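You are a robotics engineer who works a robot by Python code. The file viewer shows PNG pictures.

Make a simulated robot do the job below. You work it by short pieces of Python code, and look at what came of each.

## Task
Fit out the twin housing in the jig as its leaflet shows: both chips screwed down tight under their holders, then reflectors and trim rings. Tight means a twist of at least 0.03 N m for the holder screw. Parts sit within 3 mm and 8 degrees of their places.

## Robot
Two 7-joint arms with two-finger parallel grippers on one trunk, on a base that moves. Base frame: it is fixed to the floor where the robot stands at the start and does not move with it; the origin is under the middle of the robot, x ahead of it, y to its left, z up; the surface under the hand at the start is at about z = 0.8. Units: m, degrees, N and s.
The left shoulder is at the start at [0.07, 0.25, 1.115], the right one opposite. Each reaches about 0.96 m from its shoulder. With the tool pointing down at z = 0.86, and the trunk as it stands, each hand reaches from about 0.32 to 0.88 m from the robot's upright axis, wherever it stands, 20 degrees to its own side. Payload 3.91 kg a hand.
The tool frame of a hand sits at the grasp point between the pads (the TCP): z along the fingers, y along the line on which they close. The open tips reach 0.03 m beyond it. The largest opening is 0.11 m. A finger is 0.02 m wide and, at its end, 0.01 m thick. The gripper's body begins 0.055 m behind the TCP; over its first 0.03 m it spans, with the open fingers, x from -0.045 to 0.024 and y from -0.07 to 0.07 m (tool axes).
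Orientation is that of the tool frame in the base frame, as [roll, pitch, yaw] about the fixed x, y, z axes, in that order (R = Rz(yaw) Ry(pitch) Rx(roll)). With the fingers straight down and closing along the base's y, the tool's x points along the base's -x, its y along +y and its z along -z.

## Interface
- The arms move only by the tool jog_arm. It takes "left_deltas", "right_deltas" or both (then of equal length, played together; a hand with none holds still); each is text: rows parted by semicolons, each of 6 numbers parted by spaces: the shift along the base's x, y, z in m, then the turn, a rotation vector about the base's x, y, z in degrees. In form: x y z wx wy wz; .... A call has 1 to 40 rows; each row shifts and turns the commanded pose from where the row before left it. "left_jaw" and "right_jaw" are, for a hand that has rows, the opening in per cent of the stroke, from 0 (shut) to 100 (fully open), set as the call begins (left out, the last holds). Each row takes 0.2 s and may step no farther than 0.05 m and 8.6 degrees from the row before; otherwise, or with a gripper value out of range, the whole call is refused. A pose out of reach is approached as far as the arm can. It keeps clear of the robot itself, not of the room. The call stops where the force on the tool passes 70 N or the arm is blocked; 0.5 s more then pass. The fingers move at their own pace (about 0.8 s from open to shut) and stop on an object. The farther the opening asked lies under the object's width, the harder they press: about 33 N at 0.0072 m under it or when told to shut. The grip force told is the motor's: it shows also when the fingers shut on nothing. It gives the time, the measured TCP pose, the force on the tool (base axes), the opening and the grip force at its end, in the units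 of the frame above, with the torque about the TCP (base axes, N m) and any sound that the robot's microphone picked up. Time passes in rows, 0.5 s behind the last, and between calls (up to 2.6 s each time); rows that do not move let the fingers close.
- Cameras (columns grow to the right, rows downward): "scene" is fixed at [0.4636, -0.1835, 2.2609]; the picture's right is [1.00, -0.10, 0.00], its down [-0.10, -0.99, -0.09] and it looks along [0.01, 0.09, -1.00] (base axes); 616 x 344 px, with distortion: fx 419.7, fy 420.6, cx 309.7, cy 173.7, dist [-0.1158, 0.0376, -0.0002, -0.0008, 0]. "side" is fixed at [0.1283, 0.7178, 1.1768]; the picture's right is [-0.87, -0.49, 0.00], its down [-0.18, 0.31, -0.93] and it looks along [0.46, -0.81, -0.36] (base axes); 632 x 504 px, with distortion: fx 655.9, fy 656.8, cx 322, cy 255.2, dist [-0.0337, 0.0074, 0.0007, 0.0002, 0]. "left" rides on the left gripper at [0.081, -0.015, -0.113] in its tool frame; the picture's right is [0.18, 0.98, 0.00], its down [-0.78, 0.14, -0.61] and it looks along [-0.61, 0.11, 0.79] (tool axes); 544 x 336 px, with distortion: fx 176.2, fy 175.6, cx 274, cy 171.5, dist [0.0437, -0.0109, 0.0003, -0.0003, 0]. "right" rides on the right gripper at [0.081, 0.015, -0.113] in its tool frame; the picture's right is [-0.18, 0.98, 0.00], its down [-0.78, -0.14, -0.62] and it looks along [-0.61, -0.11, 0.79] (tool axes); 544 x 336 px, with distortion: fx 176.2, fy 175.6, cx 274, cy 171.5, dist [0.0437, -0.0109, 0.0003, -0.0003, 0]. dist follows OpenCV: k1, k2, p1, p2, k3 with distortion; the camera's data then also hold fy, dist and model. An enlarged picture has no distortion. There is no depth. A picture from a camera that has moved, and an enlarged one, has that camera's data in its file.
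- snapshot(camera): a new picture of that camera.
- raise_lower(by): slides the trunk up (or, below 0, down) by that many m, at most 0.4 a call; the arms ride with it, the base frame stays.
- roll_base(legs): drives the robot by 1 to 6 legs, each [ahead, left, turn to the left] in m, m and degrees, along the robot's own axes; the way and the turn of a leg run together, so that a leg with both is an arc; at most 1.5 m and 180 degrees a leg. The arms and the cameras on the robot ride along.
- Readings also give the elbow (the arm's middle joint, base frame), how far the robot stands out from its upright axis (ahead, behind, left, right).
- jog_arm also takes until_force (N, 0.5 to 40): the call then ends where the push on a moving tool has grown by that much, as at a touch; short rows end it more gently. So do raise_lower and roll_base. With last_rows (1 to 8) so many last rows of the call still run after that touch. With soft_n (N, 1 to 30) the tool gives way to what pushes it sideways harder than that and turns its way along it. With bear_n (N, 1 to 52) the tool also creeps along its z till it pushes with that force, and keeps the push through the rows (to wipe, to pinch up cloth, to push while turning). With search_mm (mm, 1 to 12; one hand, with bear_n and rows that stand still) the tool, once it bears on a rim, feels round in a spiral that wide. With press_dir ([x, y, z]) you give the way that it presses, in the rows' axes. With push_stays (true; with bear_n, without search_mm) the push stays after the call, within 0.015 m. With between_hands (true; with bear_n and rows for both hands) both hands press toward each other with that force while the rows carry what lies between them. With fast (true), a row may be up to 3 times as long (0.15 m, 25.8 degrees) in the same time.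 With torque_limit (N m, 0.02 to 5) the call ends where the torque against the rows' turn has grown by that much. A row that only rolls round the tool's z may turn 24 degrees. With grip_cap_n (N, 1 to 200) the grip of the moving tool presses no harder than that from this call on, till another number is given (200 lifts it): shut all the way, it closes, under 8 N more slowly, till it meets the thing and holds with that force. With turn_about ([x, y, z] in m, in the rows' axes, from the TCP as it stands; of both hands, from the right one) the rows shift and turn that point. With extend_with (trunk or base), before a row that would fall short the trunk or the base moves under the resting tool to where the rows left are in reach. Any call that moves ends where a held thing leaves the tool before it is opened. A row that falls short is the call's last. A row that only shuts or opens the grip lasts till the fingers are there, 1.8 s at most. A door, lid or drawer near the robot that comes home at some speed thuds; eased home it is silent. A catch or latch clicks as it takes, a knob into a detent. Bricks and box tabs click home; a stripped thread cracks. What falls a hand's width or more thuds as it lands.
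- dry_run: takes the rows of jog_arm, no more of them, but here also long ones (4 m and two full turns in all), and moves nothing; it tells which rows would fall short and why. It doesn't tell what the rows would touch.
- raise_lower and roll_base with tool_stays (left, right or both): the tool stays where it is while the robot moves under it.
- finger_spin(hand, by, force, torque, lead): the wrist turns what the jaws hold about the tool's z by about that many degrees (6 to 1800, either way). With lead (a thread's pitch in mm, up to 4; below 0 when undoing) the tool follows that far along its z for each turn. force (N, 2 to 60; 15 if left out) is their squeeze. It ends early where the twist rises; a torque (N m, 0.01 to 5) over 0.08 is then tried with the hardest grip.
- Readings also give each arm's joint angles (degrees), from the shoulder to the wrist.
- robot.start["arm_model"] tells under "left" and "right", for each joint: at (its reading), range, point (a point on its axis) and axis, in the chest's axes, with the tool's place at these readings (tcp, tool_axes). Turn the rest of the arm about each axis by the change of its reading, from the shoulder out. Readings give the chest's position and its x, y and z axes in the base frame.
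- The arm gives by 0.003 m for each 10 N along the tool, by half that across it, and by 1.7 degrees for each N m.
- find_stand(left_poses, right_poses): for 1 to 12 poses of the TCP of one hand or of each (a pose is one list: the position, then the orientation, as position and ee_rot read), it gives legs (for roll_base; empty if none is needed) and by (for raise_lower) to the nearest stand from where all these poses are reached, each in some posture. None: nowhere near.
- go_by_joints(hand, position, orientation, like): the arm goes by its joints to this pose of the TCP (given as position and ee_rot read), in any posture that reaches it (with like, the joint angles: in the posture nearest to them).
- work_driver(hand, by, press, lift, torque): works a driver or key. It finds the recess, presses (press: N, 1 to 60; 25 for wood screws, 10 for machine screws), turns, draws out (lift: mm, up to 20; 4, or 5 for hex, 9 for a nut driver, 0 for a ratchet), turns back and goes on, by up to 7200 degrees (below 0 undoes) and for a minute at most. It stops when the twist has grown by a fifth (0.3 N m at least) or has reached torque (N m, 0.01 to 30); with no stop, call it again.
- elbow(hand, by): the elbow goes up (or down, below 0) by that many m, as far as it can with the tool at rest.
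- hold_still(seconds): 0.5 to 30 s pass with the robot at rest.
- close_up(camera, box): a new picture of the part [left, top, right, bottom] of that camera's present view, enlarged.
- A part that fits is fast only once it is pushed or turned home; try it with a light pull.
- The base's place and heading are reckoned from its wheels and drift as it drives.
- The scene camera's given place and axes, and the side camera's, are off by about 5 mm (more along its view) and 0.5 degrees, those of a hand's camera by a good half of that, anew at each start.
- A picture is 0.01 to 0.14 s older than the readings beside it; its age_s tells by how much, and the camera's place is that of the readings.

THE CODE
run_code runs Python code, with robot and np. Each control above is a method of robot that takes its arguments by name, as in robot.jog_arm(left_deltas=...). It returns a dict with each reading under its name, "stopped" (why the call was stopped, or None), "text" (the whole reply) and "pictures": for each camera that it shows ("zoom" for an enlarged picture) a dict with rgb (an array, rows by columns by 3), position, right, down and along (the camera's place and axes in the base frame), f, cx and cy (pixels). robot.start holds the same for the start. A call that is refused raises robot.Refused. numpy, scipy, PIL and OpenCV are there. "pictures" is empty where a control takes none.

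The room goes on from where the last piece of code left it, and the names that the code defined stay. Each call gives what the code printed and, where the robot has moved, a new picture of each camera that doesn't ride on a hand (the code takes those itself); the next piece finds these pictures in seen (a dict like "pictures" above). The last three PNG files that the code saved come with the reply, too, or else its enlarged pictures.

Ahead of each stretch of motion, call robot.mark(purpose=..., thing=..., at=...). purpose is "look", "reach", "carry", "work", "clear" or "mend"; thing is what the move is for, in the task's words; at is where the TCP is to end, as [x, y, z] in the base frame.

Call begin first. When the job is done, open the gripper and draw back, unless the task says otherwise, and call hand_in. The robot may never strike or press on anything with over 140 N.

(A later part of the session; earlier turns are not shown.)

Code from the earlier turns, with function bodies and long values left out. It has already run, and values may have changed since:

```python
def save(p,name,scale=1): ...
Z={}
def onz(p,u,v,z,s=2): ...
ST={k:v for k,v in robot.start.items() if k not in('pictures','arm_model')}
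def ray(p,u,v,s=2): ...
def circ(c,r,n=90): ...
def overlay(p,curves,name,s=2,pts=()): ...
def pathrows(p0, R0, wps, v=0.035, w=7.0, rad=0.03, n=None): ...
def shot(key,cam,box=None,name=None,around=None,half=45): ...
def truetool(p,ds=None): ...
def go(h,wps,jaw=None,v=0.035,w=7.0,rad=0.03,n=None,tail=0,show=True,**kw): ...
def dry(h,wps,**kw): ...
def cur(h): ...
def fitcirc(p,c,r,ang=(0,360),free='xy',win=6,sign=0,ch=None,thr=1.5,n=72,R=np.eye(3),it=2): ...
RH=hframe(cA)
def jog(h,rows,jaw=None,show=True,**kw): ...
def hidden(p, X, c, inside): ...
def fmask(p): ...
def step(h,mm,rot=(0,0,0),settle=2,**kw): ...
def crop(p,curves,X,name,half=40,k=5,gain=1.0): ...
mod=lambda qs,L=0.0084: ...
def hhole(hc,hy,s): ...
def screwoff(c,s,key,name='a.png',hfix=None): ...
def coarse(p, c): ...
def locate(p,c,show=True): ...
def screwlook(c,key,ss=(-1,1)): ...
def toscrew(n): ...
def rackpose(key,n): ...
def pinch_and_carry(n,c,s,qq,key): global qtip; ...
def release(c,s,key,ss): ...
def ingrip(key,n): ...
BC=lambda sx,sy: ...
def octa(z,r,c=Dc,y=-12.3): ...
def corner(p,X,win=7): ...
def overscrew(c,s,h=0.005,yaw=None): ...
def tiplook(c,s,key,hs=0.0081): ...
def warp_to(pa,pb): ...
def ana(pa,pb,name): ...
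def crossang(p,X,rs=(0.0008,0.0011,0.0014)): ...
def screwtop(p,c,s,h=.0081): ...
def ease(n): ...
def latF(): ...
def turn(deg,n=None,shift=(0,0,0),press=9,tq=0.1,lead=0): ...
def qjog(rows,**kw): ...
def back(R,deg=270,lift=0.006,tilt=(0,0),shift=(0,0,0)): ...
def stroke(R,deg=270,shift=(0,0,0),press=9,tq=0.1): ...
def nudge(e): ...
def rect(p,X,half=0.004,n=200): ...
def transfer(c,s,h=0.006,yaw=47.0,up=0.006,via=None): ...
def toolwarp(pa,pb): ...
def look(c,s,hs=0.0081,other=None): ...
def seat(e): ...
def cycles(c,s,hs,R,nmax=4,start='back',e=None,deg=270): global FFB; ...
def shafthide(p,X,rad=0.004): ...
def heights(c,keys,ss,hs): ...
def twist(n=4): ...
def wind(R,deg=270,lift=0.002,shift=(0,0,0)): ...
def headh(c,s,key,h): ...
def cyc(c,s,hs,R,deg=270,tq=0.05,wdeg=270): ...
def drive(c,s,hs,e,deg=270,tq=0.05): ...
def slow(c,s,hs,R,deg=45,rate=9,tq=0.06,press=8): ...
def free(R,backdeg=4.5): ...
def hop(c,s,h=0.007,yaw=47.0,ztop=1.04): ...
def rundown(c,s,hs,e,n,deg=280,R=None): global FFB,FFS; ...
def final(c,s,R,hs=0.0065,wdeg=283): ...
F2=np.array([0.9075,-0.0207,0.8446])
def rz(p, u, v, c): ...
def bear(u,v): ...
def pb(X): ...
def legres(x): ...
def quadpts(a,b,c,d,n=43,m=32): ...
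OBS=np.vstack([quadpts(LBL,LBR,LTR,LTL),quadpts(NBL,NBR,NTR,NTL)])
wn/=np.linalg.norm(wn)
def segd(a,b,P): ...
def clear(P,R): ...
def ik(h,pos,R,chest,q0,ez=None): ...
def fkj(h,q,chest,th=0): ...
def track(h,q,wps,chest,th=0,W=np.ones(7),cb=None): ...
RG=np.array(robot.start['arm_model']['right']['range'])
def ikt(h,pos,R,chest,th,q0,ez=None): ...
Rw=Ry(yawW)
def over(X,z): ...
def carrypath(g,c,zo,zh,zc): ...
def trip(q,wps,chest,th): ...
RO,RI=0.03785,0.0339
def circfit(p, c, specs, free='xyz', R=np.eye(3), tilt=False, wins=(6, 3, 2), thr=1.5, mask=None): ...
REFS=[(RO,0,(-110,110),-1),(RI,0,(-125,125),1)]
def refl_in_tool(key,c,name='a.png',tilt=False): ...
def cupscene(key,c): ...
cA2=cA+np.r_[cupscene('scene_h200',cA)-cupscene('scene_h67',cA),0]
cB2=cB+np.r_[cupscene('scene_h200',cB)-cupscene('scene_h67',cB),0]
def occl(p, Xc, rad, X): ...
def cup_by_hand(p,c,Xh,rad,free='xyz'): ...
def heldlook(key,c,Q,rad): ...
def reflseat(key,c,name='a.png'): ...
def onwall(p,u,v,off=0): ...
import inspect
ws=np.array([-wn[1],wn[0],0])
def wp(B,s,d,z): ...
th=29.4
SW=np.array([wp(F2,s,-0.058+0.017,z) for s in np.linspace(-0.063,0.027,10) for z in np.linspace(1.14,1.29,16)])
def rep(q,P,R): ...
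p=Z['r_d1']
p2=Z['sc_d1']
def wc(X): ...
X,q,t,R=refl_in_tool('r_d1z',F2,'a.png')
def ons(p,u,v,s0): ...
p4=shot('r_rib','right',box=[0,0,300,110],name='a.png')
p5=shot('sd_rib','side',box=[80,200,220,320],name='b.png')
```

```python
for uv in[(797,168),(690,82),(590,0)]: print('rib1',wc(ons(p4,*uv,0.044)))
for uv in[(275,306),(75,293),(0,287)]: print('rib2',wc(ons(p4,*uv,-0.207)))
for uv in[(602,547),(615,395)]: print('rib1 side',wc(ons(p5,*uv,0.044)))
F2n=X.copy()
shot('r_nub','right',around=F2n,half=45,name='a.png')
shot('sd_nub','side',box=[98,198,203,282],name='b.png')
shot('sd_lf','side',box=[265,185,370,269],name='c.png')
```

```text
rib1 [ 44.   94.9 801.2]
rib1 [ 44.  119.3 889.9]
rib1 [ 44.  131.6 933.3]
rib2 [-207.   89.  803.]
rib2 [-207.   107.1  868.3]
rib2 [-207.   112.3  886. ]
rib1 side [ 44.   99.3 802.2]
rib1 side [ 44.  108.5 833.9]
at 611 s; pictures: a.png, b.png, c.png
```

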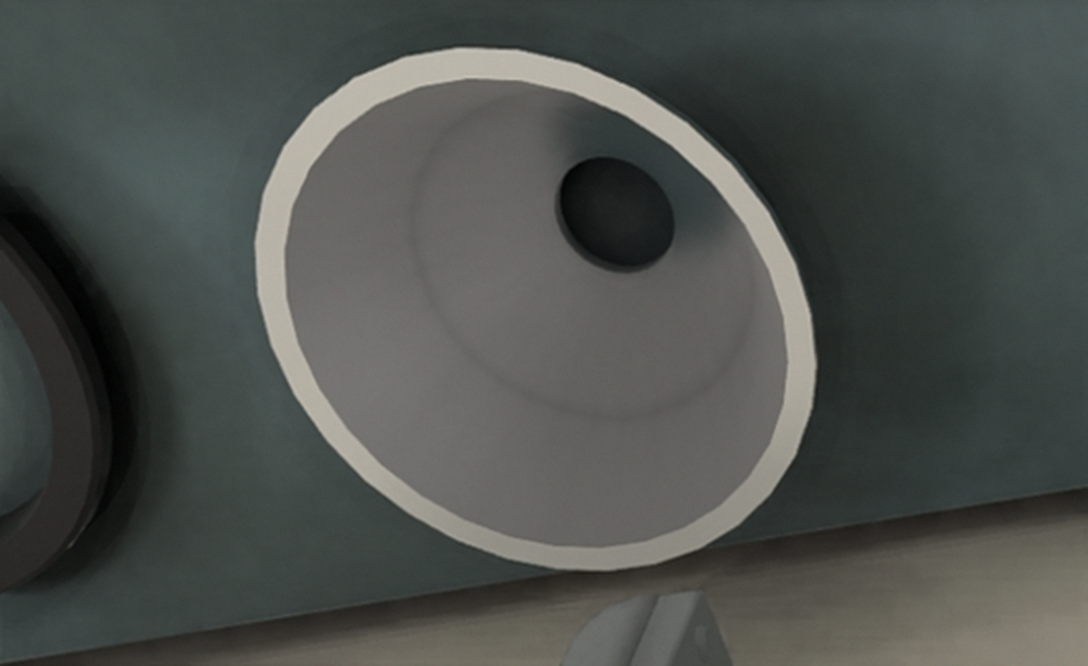

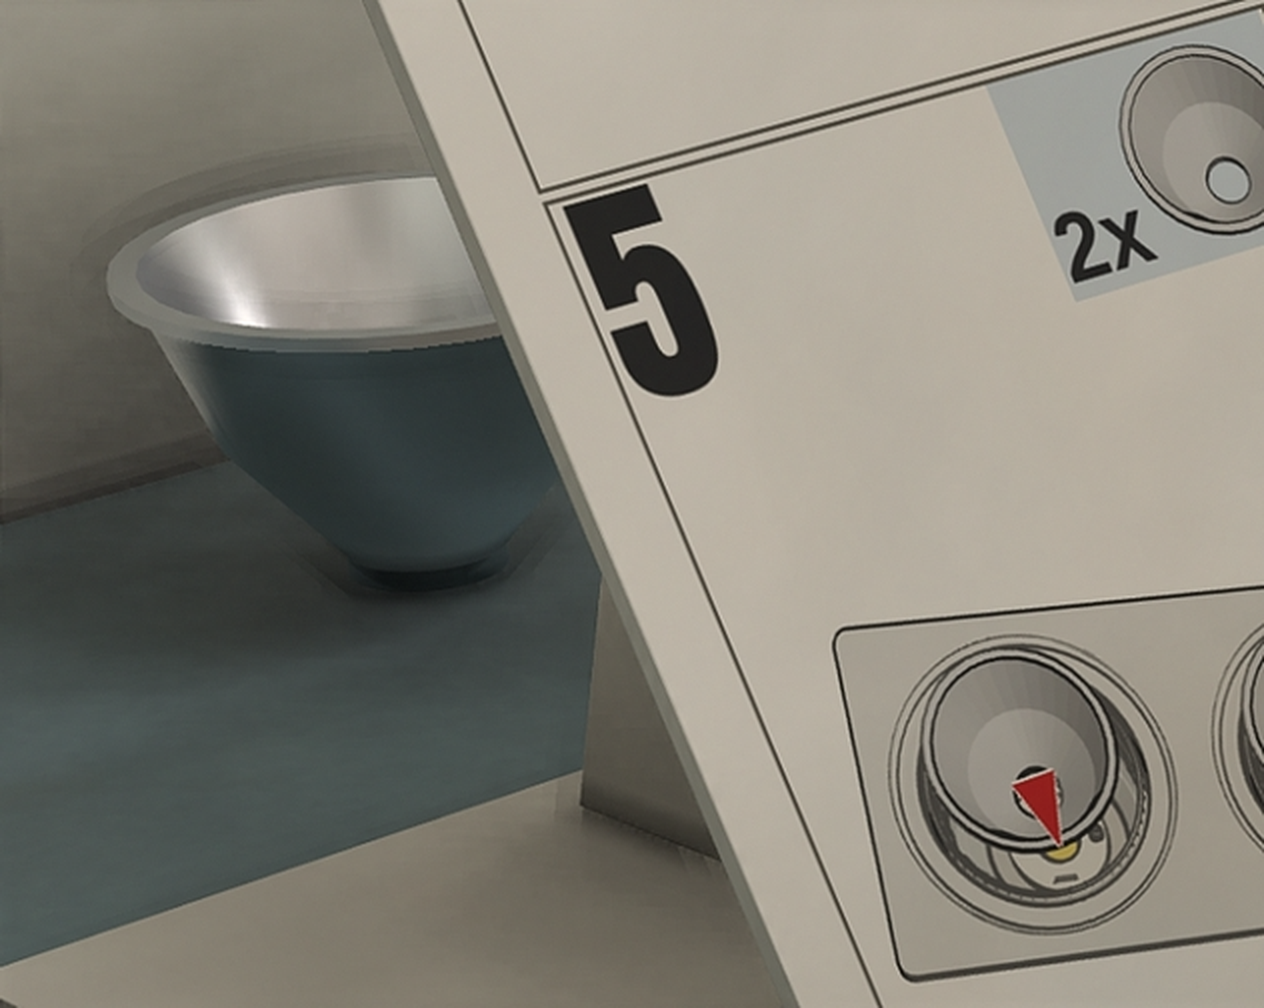

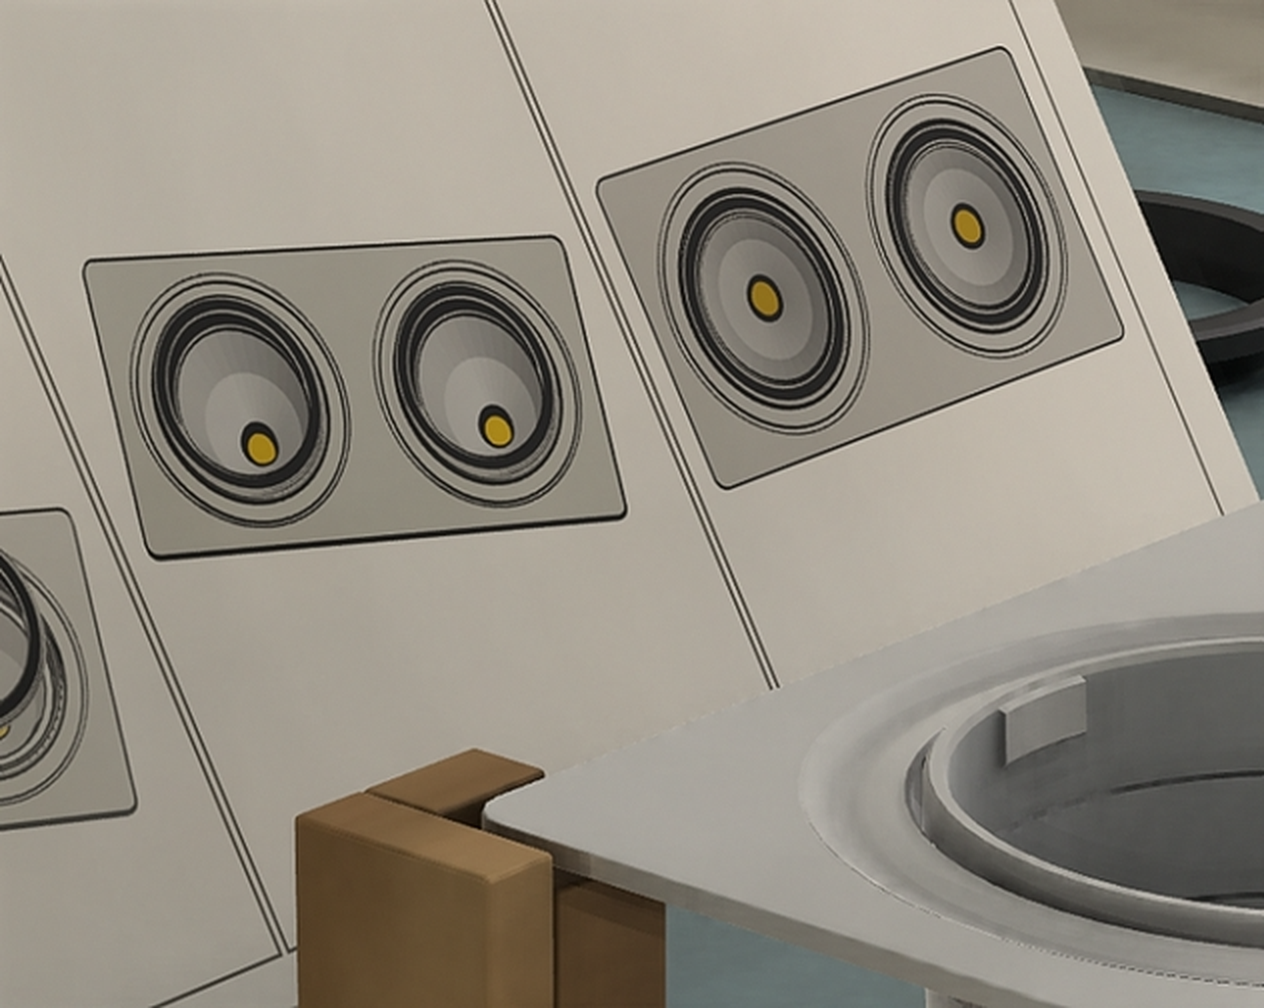

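```python
w2=[(wp(F2,0.105,0.005,0.975),Rw),(wp(F2,0.10,0.004,0.905),Rw),(wp(F2,0.0025,-0.001,0.886),Rw)]
r=go('right',w2,v=0.025,tail=1)
X,q,t,R=refl_in_tool('r_f2h',F2n,'a.png'); print(wc(X),wc(t))
p2=shot('sc_d2','scene',box=[330,40,570,240],name='b.png')
```

```text
right [0.9091, -0.0193, 0.8877] [179.9, -0.1, 168.1] F [-0.1, 0.3, 1.2] M [0.0, 0.06, 0.0] w 0.0886 g 0.0
t 613.7 stopped: None
  >> ["right joints allow a turn about the tool's z of: [300.0, -50.0]"]
true [ 0.9092 -0.0187  0.8869] err mm [ 0.19 -0.25  0.87] deg [ 0.07  0.11 -0.09]
reflector [ 0.91   -0.0189  0.8452] in tool [-1.36 -0.47 41.81] tilt [0. 0.] n 151 0.26 hand tilt [-0.17 -0.01]
[  2.3  -2.  845.2] [  2.8  -0.8 887. ]
at 614 s; pictures: scene, side, a.png, b.png
```

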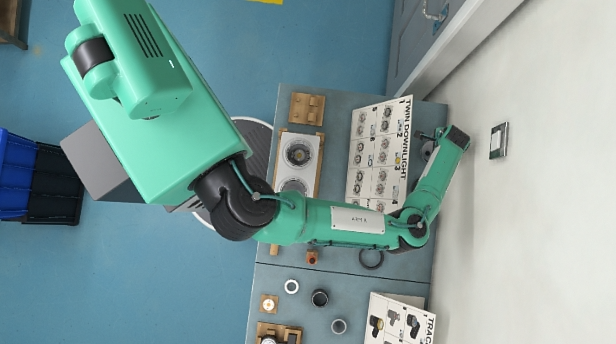

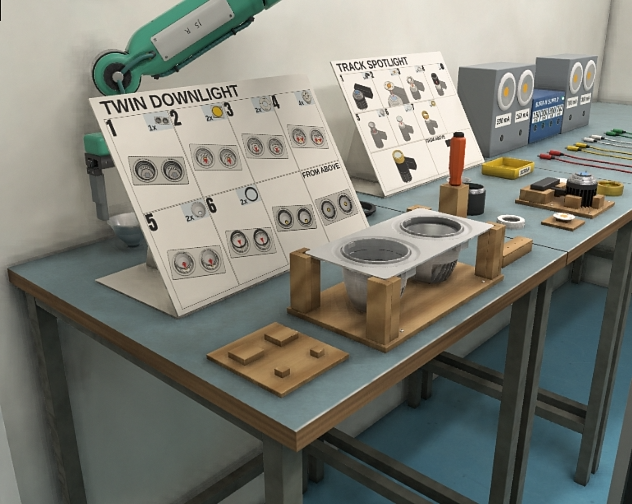

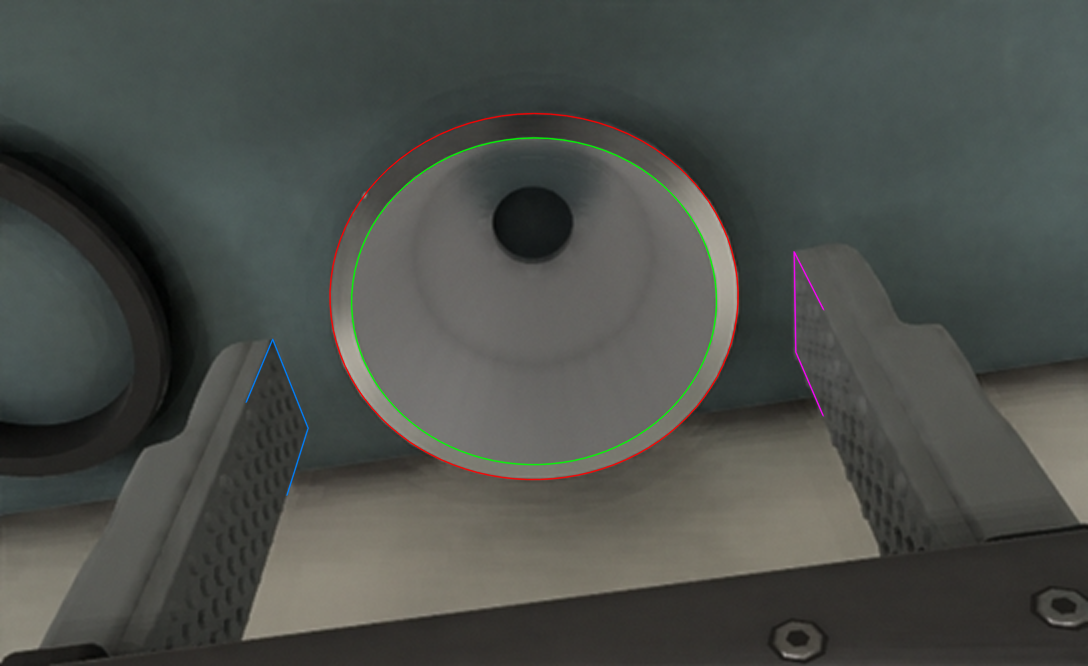

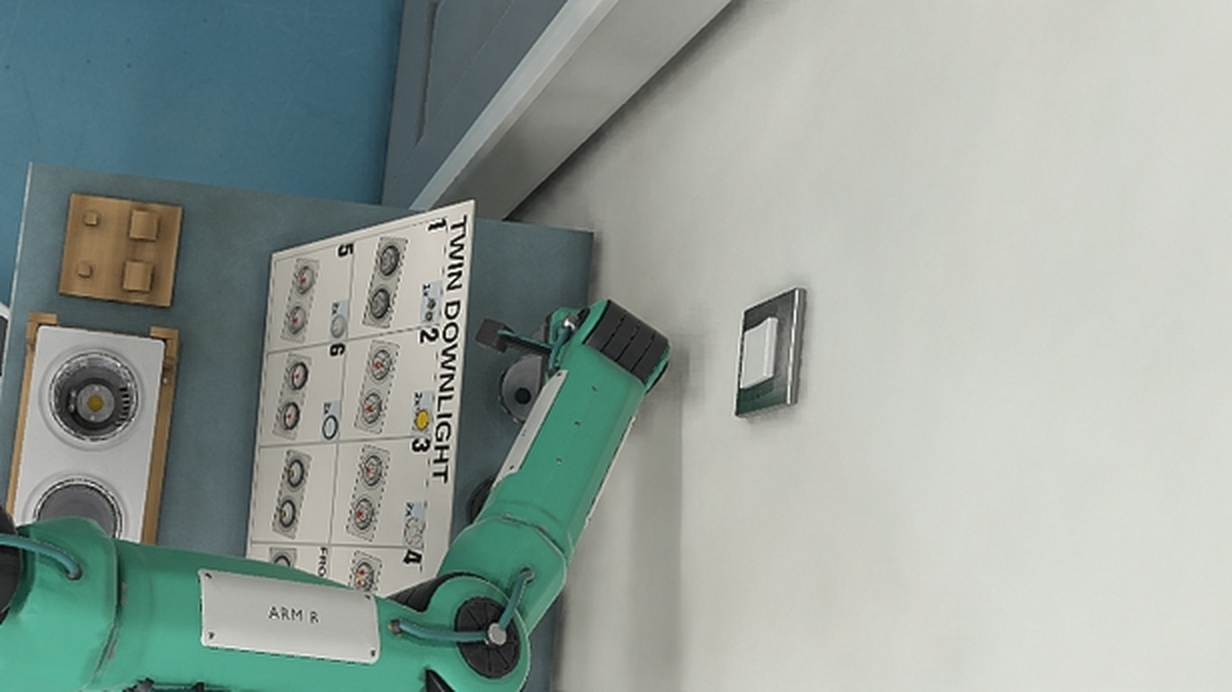

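```python
r=step('right',R@(q-[0,0,0.026])*1000,settle=1)
X,q,t,R=refl_in_tool('r_f2g',X,'a.png'); print(wc(X),wc(t))
```

```text
right [0.9108, -0.0195, 0.8714] [-180.0, -0.1, 168.1] F [0.3, 0.0, -0.9] M [0.0, 0.0, -0.01] w 0.0886 g 0.0
t 615.1 stopped: None
  >> ["right joints allow a turn about the tool's z of: [300.0, -50.0]"]
reflector [ 0.9101 -0.0193  0.844 ] in tool [ 0.32  0.34 25.76] tilt [0. 0.] n 147 0.32 hand tilt [-0.15  0.01]
[  1.9  -2.3 844. ] [  1.6  -2.7 869.8]
at 615 s; pictures: scene, side, a.png
```

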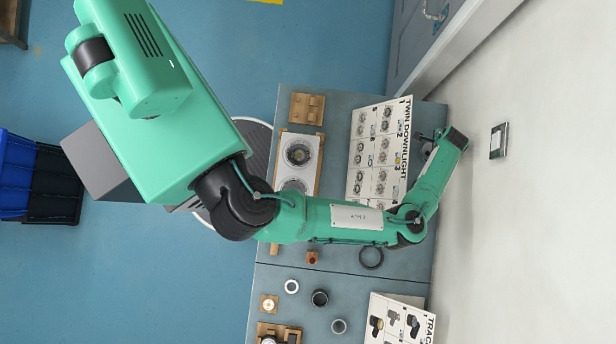

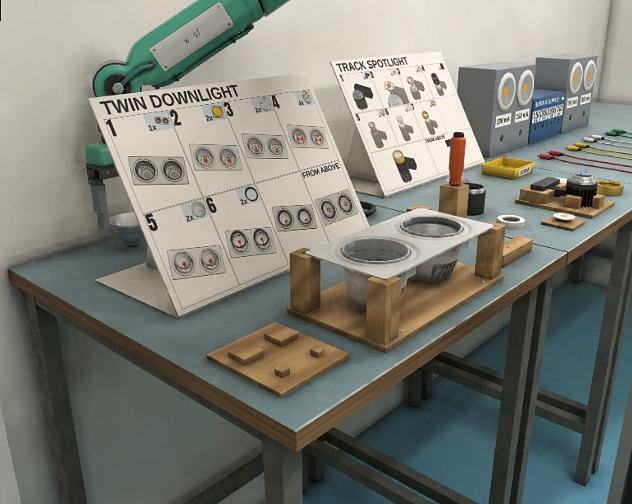

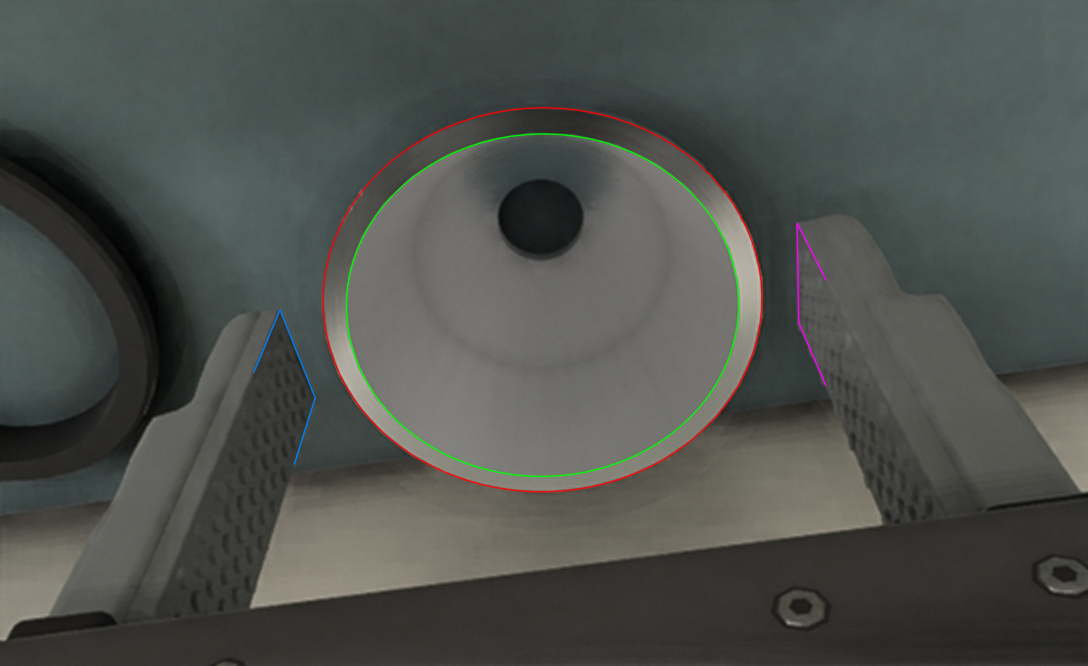

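```python
r=jog('right',[[0]*6]*2,jaw=0.066,grip_cap_n=10)
X,q,t,R=refl_in_tool('r_f2c',X,'a.png',tilt=True); print(wc(X),wc(t))
QF2=q.copy()
tgtA=cA2+[0,0,0.0591+0.014+0.001]-Rw@QF2-0.0007*RH[:,0]
print(tgtA)
wC=[(wp(F2,0.004,0.0,0.89),Rw),(wp(F2,0.10,0.004,0.905),Rw),(wp(F2,0.11,0.005,0.985),Rw),(wp(F2,0.112,0.035,1.06),Rw),(wp(F2,0.112,0.06,1.165),Rw),(wp(F2,0.10,0.17,1.175),Rw),(over(tgtA,1.02),Rw),(over(tgtA,tgtA[2]+0.045),Rw)]
dry('right',wC)
chest=np.array(ST['chest position']); print(chest)
def rep2(q,P,R):
    rep(q,P,R); print('   refl',round((min(np.linalg.norm(OBS-(P[7]-[0,0,0.026]),axis=1).min()-0.038,np.linalg.norm(OBS-(P[7]-[0,0,0.066]),axis=1).min()-0.015))*1000))
log=[]
def rep3(q,P,R):
    c_=clear(P,R); sw=min(segd(P[3],P[5],SW)-0.05,segd(P[5],P[7]+R@[0,0,-.1],SW)-0.05); mg=np.minimum(q-RG[:,0],RG[:,1]-q)
    rf=min(np.linalg.norm(OBS-(P[7]-[0,0,0.026]),axis=1).min()-0.038,np.linalg.norm(OBS-(P[7]-[0,0,0.066]),axis=1).min()-0.015)
    log.append([c_['up']*1e3,c_['fore']*1e3,c_['hand']*1e3,c_['cam']*1e3,sw*1e3,rf*1e3,mg.min()])
q_=track('right',ST['right_joint angles'],wC,chest,th,cb=rep3); print(q_, np.min(log,0).round())
```

```text
right [0.9111, -0.0195, 0.8716] [-179.9, 0.0, 168.1] F [0.0, -1.1, 1.3] M [-0.02, -0.02, 0.03] w 0.0753 g 9.3
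t 616.7 stopped: None
  >> ["right joints allow a turn about the tool's z of: [300.0, -50.0]"]
reflector [ 0.9112 -0.0201  0.8443] in tool [-0.51 -0.09 25.78] tilt [-0.2  1.3] n 101 0.21 hand tilt [-0.05 -0.11]
[  1.4  -3.5 844.3] [  1.5  -3.  870.1]
[0.4507 0.0081 0.9248]
every row is in reach
[0.1588 0.0173 1.4481]
[  45.1424   43.9355 -104.1542  131.0548 -144.704    81.0674  -42.6818] [126.  53.  75.  14.  18.  26.   7.]
at 617 s; pictures: scene, side, a.png
```

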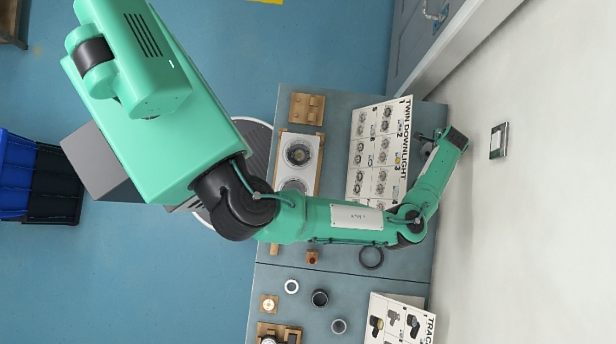

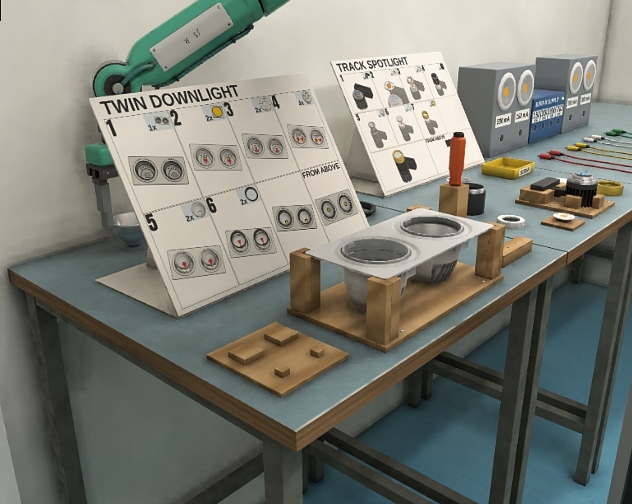

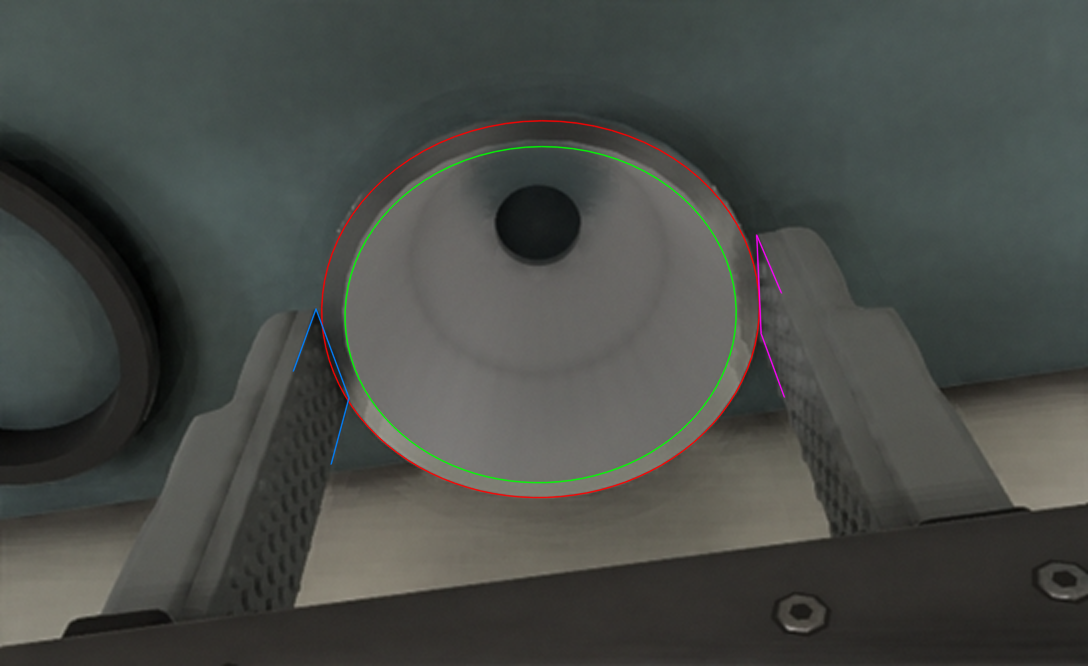

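```python
p=Z['r_f2c']; t,R=truetool(p)
X2,tl,n,med=circfit(p,t+R@[0.0003,0,0.0258],REFS,wins=(4,3,2),mask=lambda X:hidden(p,X,t+R@[0,0,.0258],False)); print(R.T@(X2-t)*1000,n,med)
QF2=np.array([0.0003,0.0,0.0258])
tgtA=cA2+[0,0,0.0591+0.014+0.001]-Rw@QF2-0.0007*RH[:,0]
robot.mark(purpose='carry',thing='reflector',at=[float(x) for x in tgtA-[0,0,0.008]])
wC=[(wp(F2,0.004,0.0,0.89),Rw),(wp(F2,0.10,0.004,0.905),Rw),(wp(F2,0.11,0.005,0.985),Rw),(wp(F2,0.112,0.035,1.06),Rw),(wp(F2,0.112,0.06,1.17),Rw),(wp(F2,0.10,0.18,1.178),Rw),(over(tgtA,1.005),Rw),(tgtA,Rw)]
rows=pathrows(*cur('right'),wC,v=0.03); print(len(rows))
r=go('right',wC,v=0.03,tail=1)
e,R=heldlook('r_f2a',cA2,QF2,RO)
```

```text
[ 0.605  -0.1433 25.1688] 100 0.3
34
right [0.4507, 0.0076, 0.9264] [179.8, 0.2, 168.5] F [0.1, -1.5, -0.3] M [0.0, 0.01, 0.02] w 0.0753 g 10.2
t 624.4 stopped: None
  >> ["right joints allow a turn about the tool's z of: [250.0, -160.0]"]
true [0.4505 0.0079 0.9247] err mm [-1.    0.07 -0.09] deg [ 0.11 -0.16  0.32]
cup (array([0.4523, 0.0091, 0.83  ]), array([0., 0.]), 52, 1.2) held-rim [-2.66 -1.63  8.61] tilt [0.05 0.04]
at 624 s; pictures: scene, side, a.png
```

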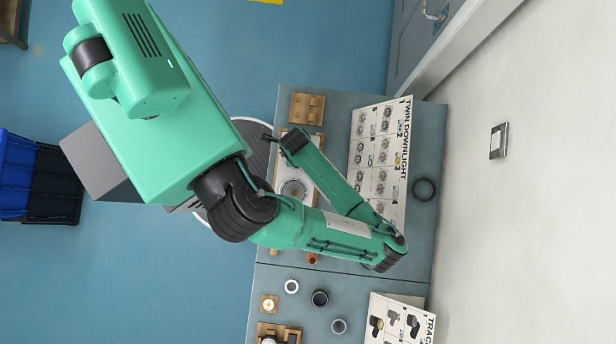

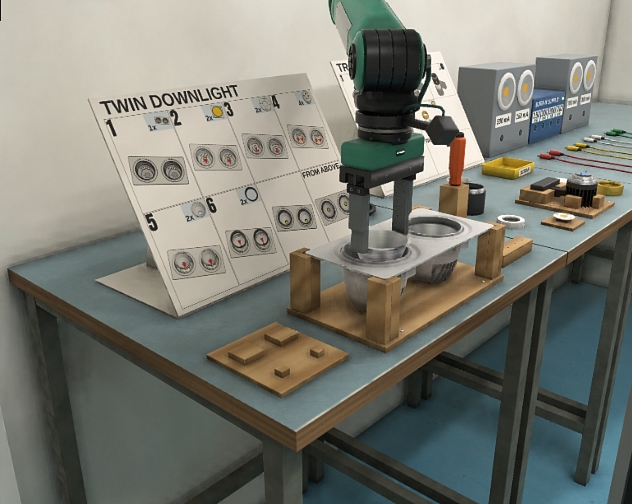

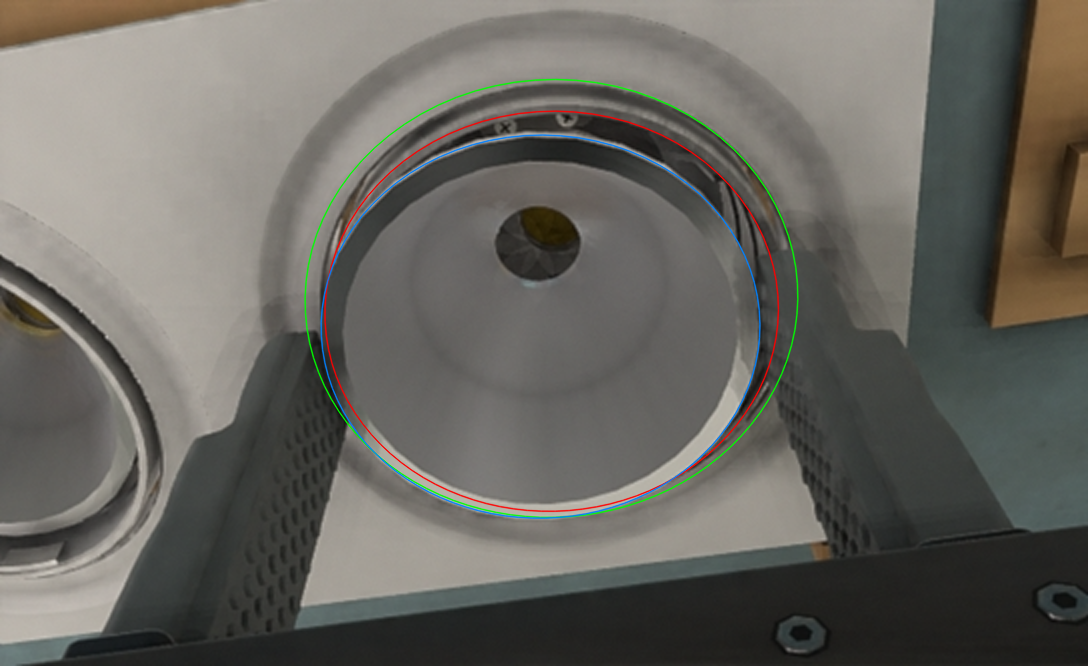

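```python
p=Z['r_f2a']; t,R=truetool(p); Xh=t+R@QF2
c0=cA2+[0,0,0.0005]
a=circfit(p,c0,[(.04104,.0591,(120,240),1),(.04505,.0564,(85,275),1)],free='xy',wins=(5,3,2),thr=2,mask=lambda X:hidden(p,X,c0,False)|occl(p,Xh,RO+0.0015,X)); print(a, RH.T@(Xh-a[0]-[0,0,.0591])*1000)
overlay(p,[circ(c0+[0,0,.0591],.04104),circ(c0+[0,0,.0564],.04505),circ(Xh,RO),circ(cB2+[0,0,.0596],.04104),circ(cB2+[0,0,.0569],.04505)],'a.png')
save(p,'c.png',2)
ps=shot('sd_f2a','side',box=[325,215,430,299])
overlay(ps,[circ(cA2+[0,0,.0591],.043),circ(Xh,RO)],'b.png')
```

```text
(array([0.4533, 0.0089, 0.8254]), array([0., 0.]), 61, 1.43) [-3.7157 -1.7191 13.2345]
at 624 s; pictures: a.png, c.png, b.png
```

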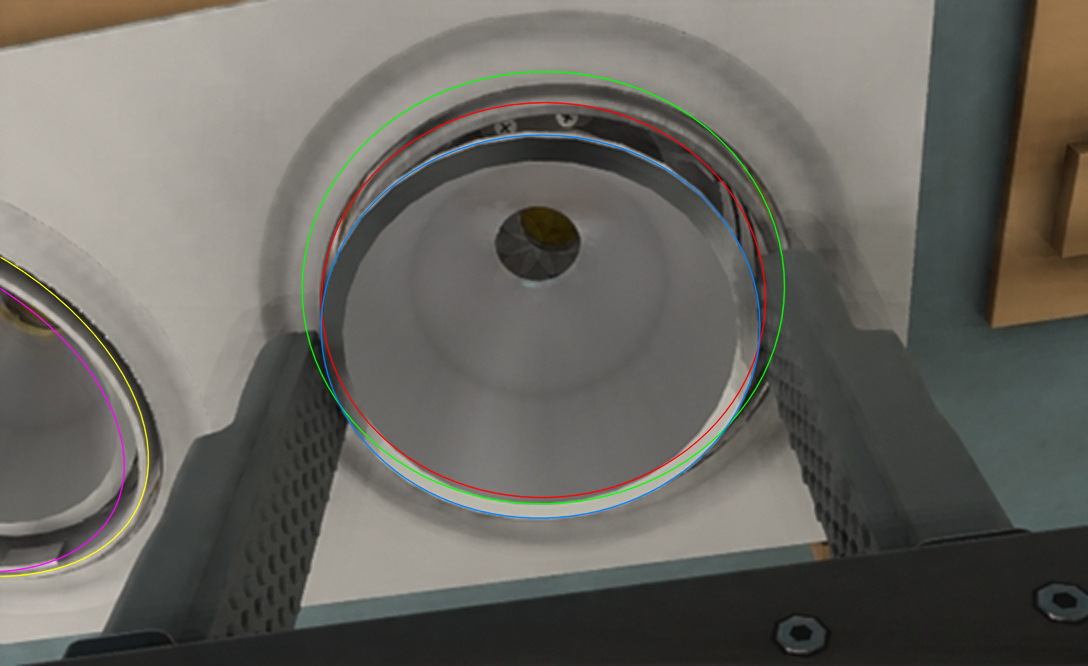

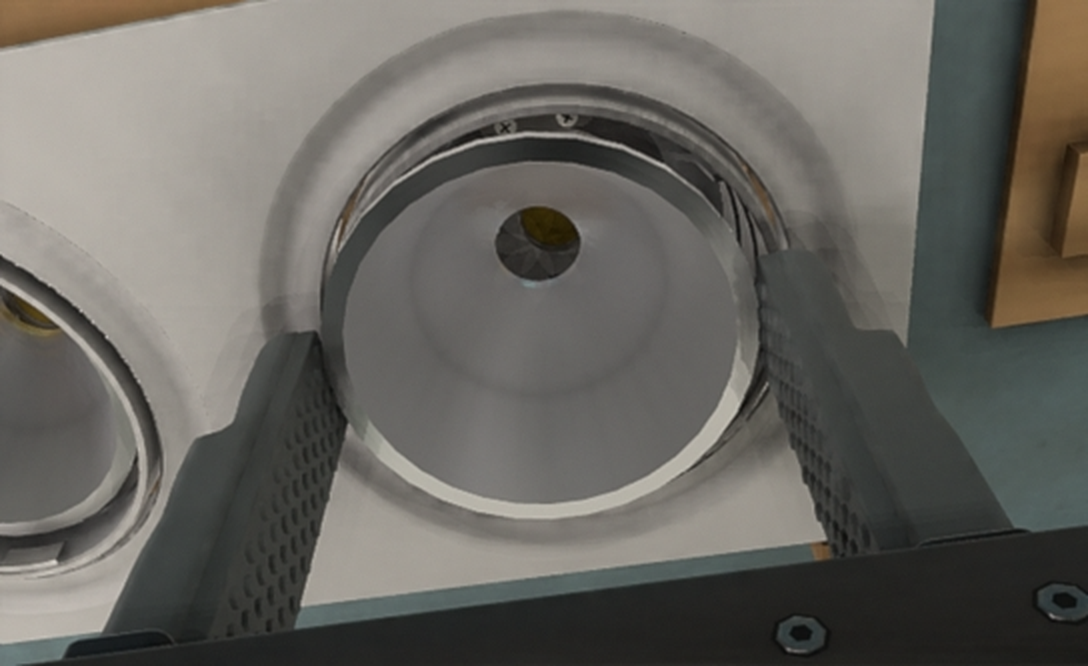

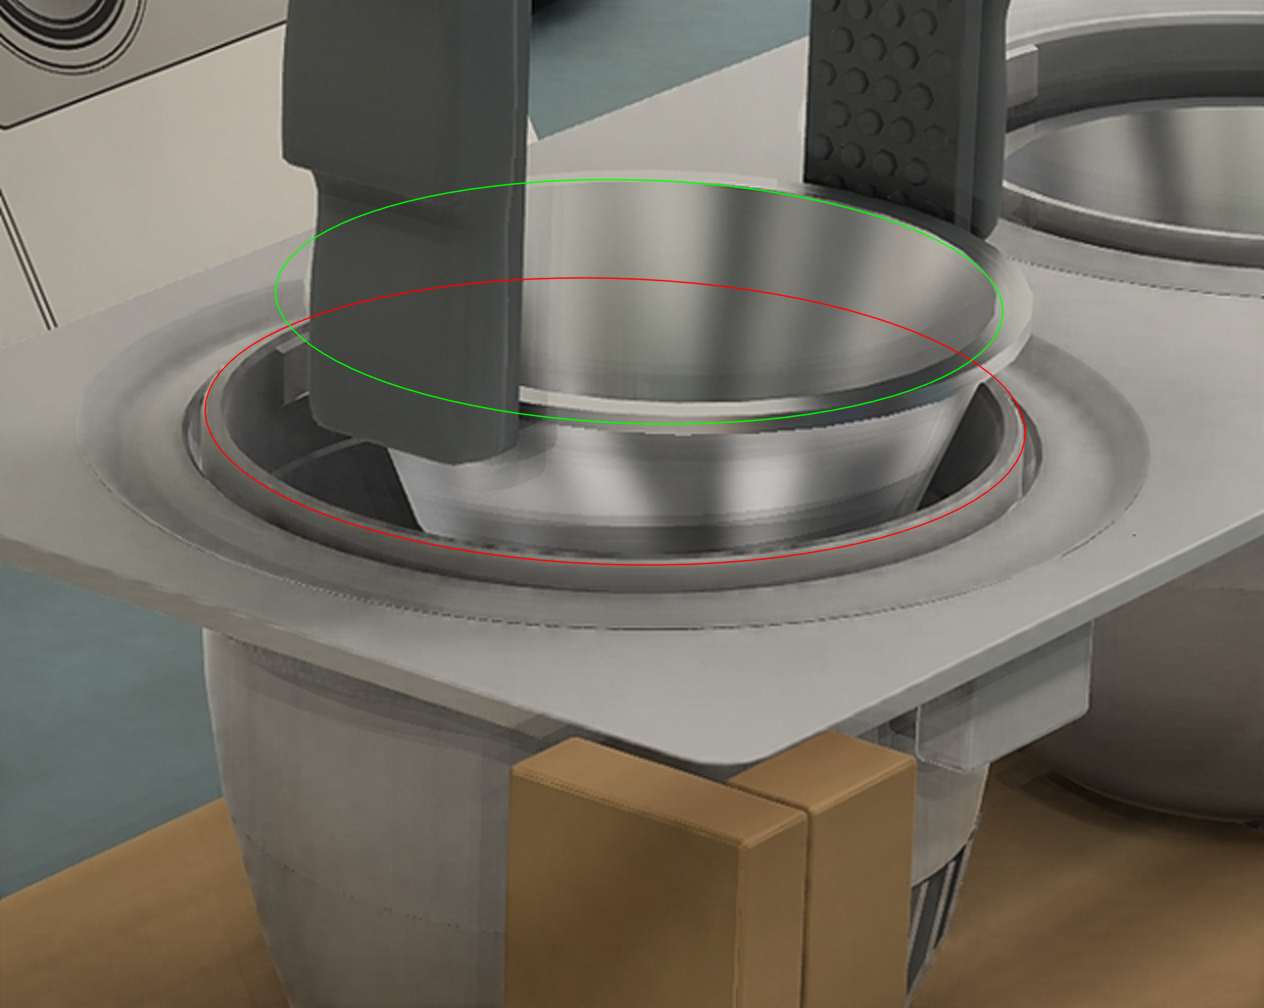

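```python
for d in([0.0026,0.0018,0.0005],[0.003,0.003,0.0005],[0.002,0.002,0]):
    c0=cA2+d
    a=circfit(p,c0,[(.04104,.0591,(120,240),1),(.04505,.0564,(85,275),1)],free='xy',wins=(4,2,2),thr=2,mask=lambda X:hidden(p,X,c0,False)|occl(p,Xh,RO+0.0015,X)); print(a, RH.T@(Xh-a[0]-[0,0,.0591])*1000)
    a1=circfit(p,c0,[(.04505,.0564,(85,275),1)],free='xy',wins=(4,2,2),thr=2,mask=lambda X:hidden(p,X,c0,False)|occl(p,Xh,RO+0.0015,X)); print('  groove',a1, RH.T@(Xh-a1[0]-[0,0,.0591])*1000)
c0=a1[0]
overlay(p,[circ(c0+[0,0,.0591],.04104),circ(c0+[0,0,.0564],.04505),circ(Xh,RO),circ(c0-cA2+cB2+[0,0,.0591],.04104),circ(c0-cA2+cB2+[0,0,.0564],.04505),circ(c0+[0,0,.0591],.056)],'a.png')
# side camera: held flange
b=fitcirc(ps,Xh+[-0.0026,-0.0018,0.0005],RO,free='xy',sign=0,win=6,n=180); print(b)
```

```text
(array([0.4546, 0.0097, 0.8254]), array([0., 0.]), 74, 0.26) [-4.7707 -2.7295 13.2345]
  groove (array([0.4546, 0.0097, 0.8254]), array([0., 0.]), 47, 0.25) [-4.7727 -2.7402 13.2345]
(array([0.4546, 0.0097, 0.8254]), array([0., 0.]), 73, 0.28) [-4.7786 -2.7225 13.2345]
  groove (array([0.4546, 0.0097, 0.8254]), array([0., 0.]), 46, 0.24) [-4.773  -2.7366 13.2345]
(array([0.4547, 0.0097, 0.8249]), array([0., 0.]), 74, 0.3) [-4.8966 -2.7164 13.7345]
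  groove (array([0.4547, 0.0097, 0.8249]), array([0., 0.]), 47, 0.29) [-4.8869 -2.7278 13.7345]
(array([0.4471, 0.0054, 0.8982]), 0.03785, 1.0959640035409284, 120)
at 624 s; pictures: a.png
```

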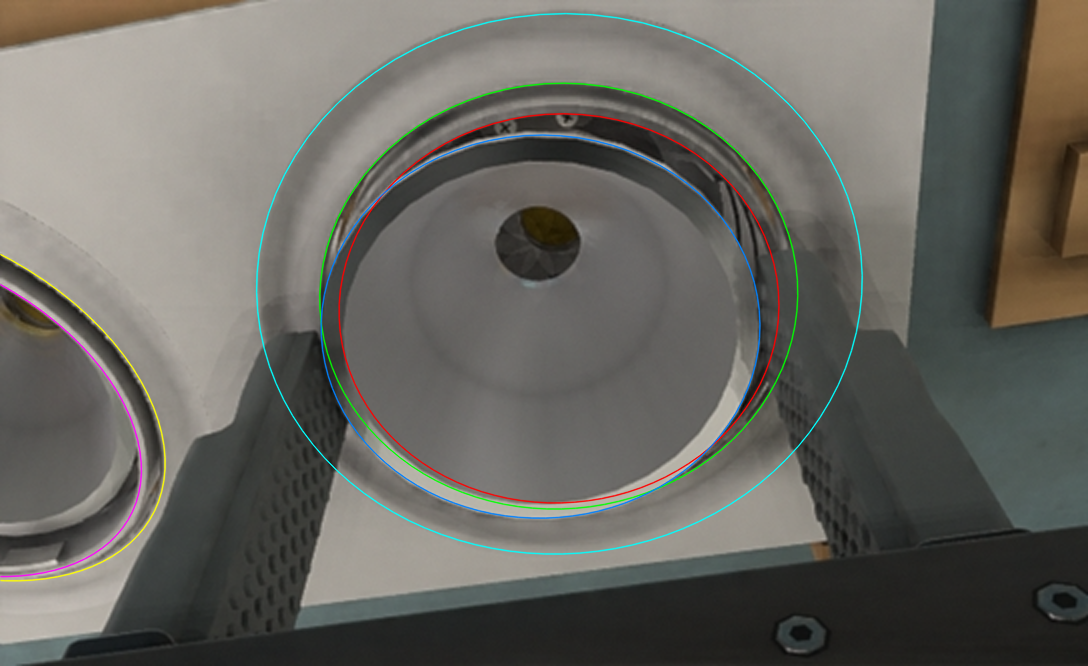

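```python
cA3=np.array([0.4546,0.0097,0.8254]); cB3=cB2+(cA3-cA2)
r=step('right',RH@np.array([4.0,2.7,-7.0]),settle=1)
def heldlook2(key,c,Q,rad,free='xy'):
    p=shot(key,'right',around=c+[0,0,0.06],half=100); t,R=truetool(p); Xh=t+R@Q
    a=circfit(p,c,[(.04104,.0591,(120,240),1),(.04505,.0564,(85,275),1)],free=free,wins=(5,3,2),thr=2,mask=lambda X:hidden(p,X,c,False)|occl(p,Xh,rad+0.0015,X))
    e=Xh-a[0]-[0,0,.0591]; print('cup',a,'held-rim',np.round(RH.T@e*1000,2),'tilt',np.round(np.degrees(R[:2,2]),2))
    overlay(p,[circ(a[0]+[0,0,.0591],.04104),circ(a[0]+[0,0,.0564],.04505),circ(Xh,rad),circ(a[0]+[0,0,.0591],.056)],'a.png'); return e,R,Xh
e,R,Xh=heldlook2('r_f2b',cA3,QF2,RO)
ps=shot('sd_f2b','side',box=[325,215,430,299])
b=fitcirc(ps,Xh-(cA3-cA2),RO,free='xy',sign=0,win=5,n=180); print(b, RH.T@(b[0]-cA2-[0,0,.0591])*1000)
overlay(ps,[circ(cA2+[0,0,.0591],.043),circ(b[0],RO)],'b.png')
```

```text
right [0.4541, 0.0094, 0.9167] [179.8, 0.2, 168.5] F [-1.0, -0.1, -0.8] M [-0.02, 0.04, 0.01] w 0.0753 g 9.3
t 625.3 stopped: None
  >> ["right joints allow a turn about the tool's z of: [250.0, -160.0]"]
cup (array([0.4558, 0.0105, 0.8254]), array([0., 0.]), 93, 0.26) held-rim [-0.46 -0.39  7.18] tilt [0.13 0.17]
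(array([0.4525, 0.0063, 0.8912]), 0.03785, 0.8763965324456663, 87) [ 0.9687 -1.1911  7.1772]
at 625 s; pictures: scene, side, a.png, b.png
```

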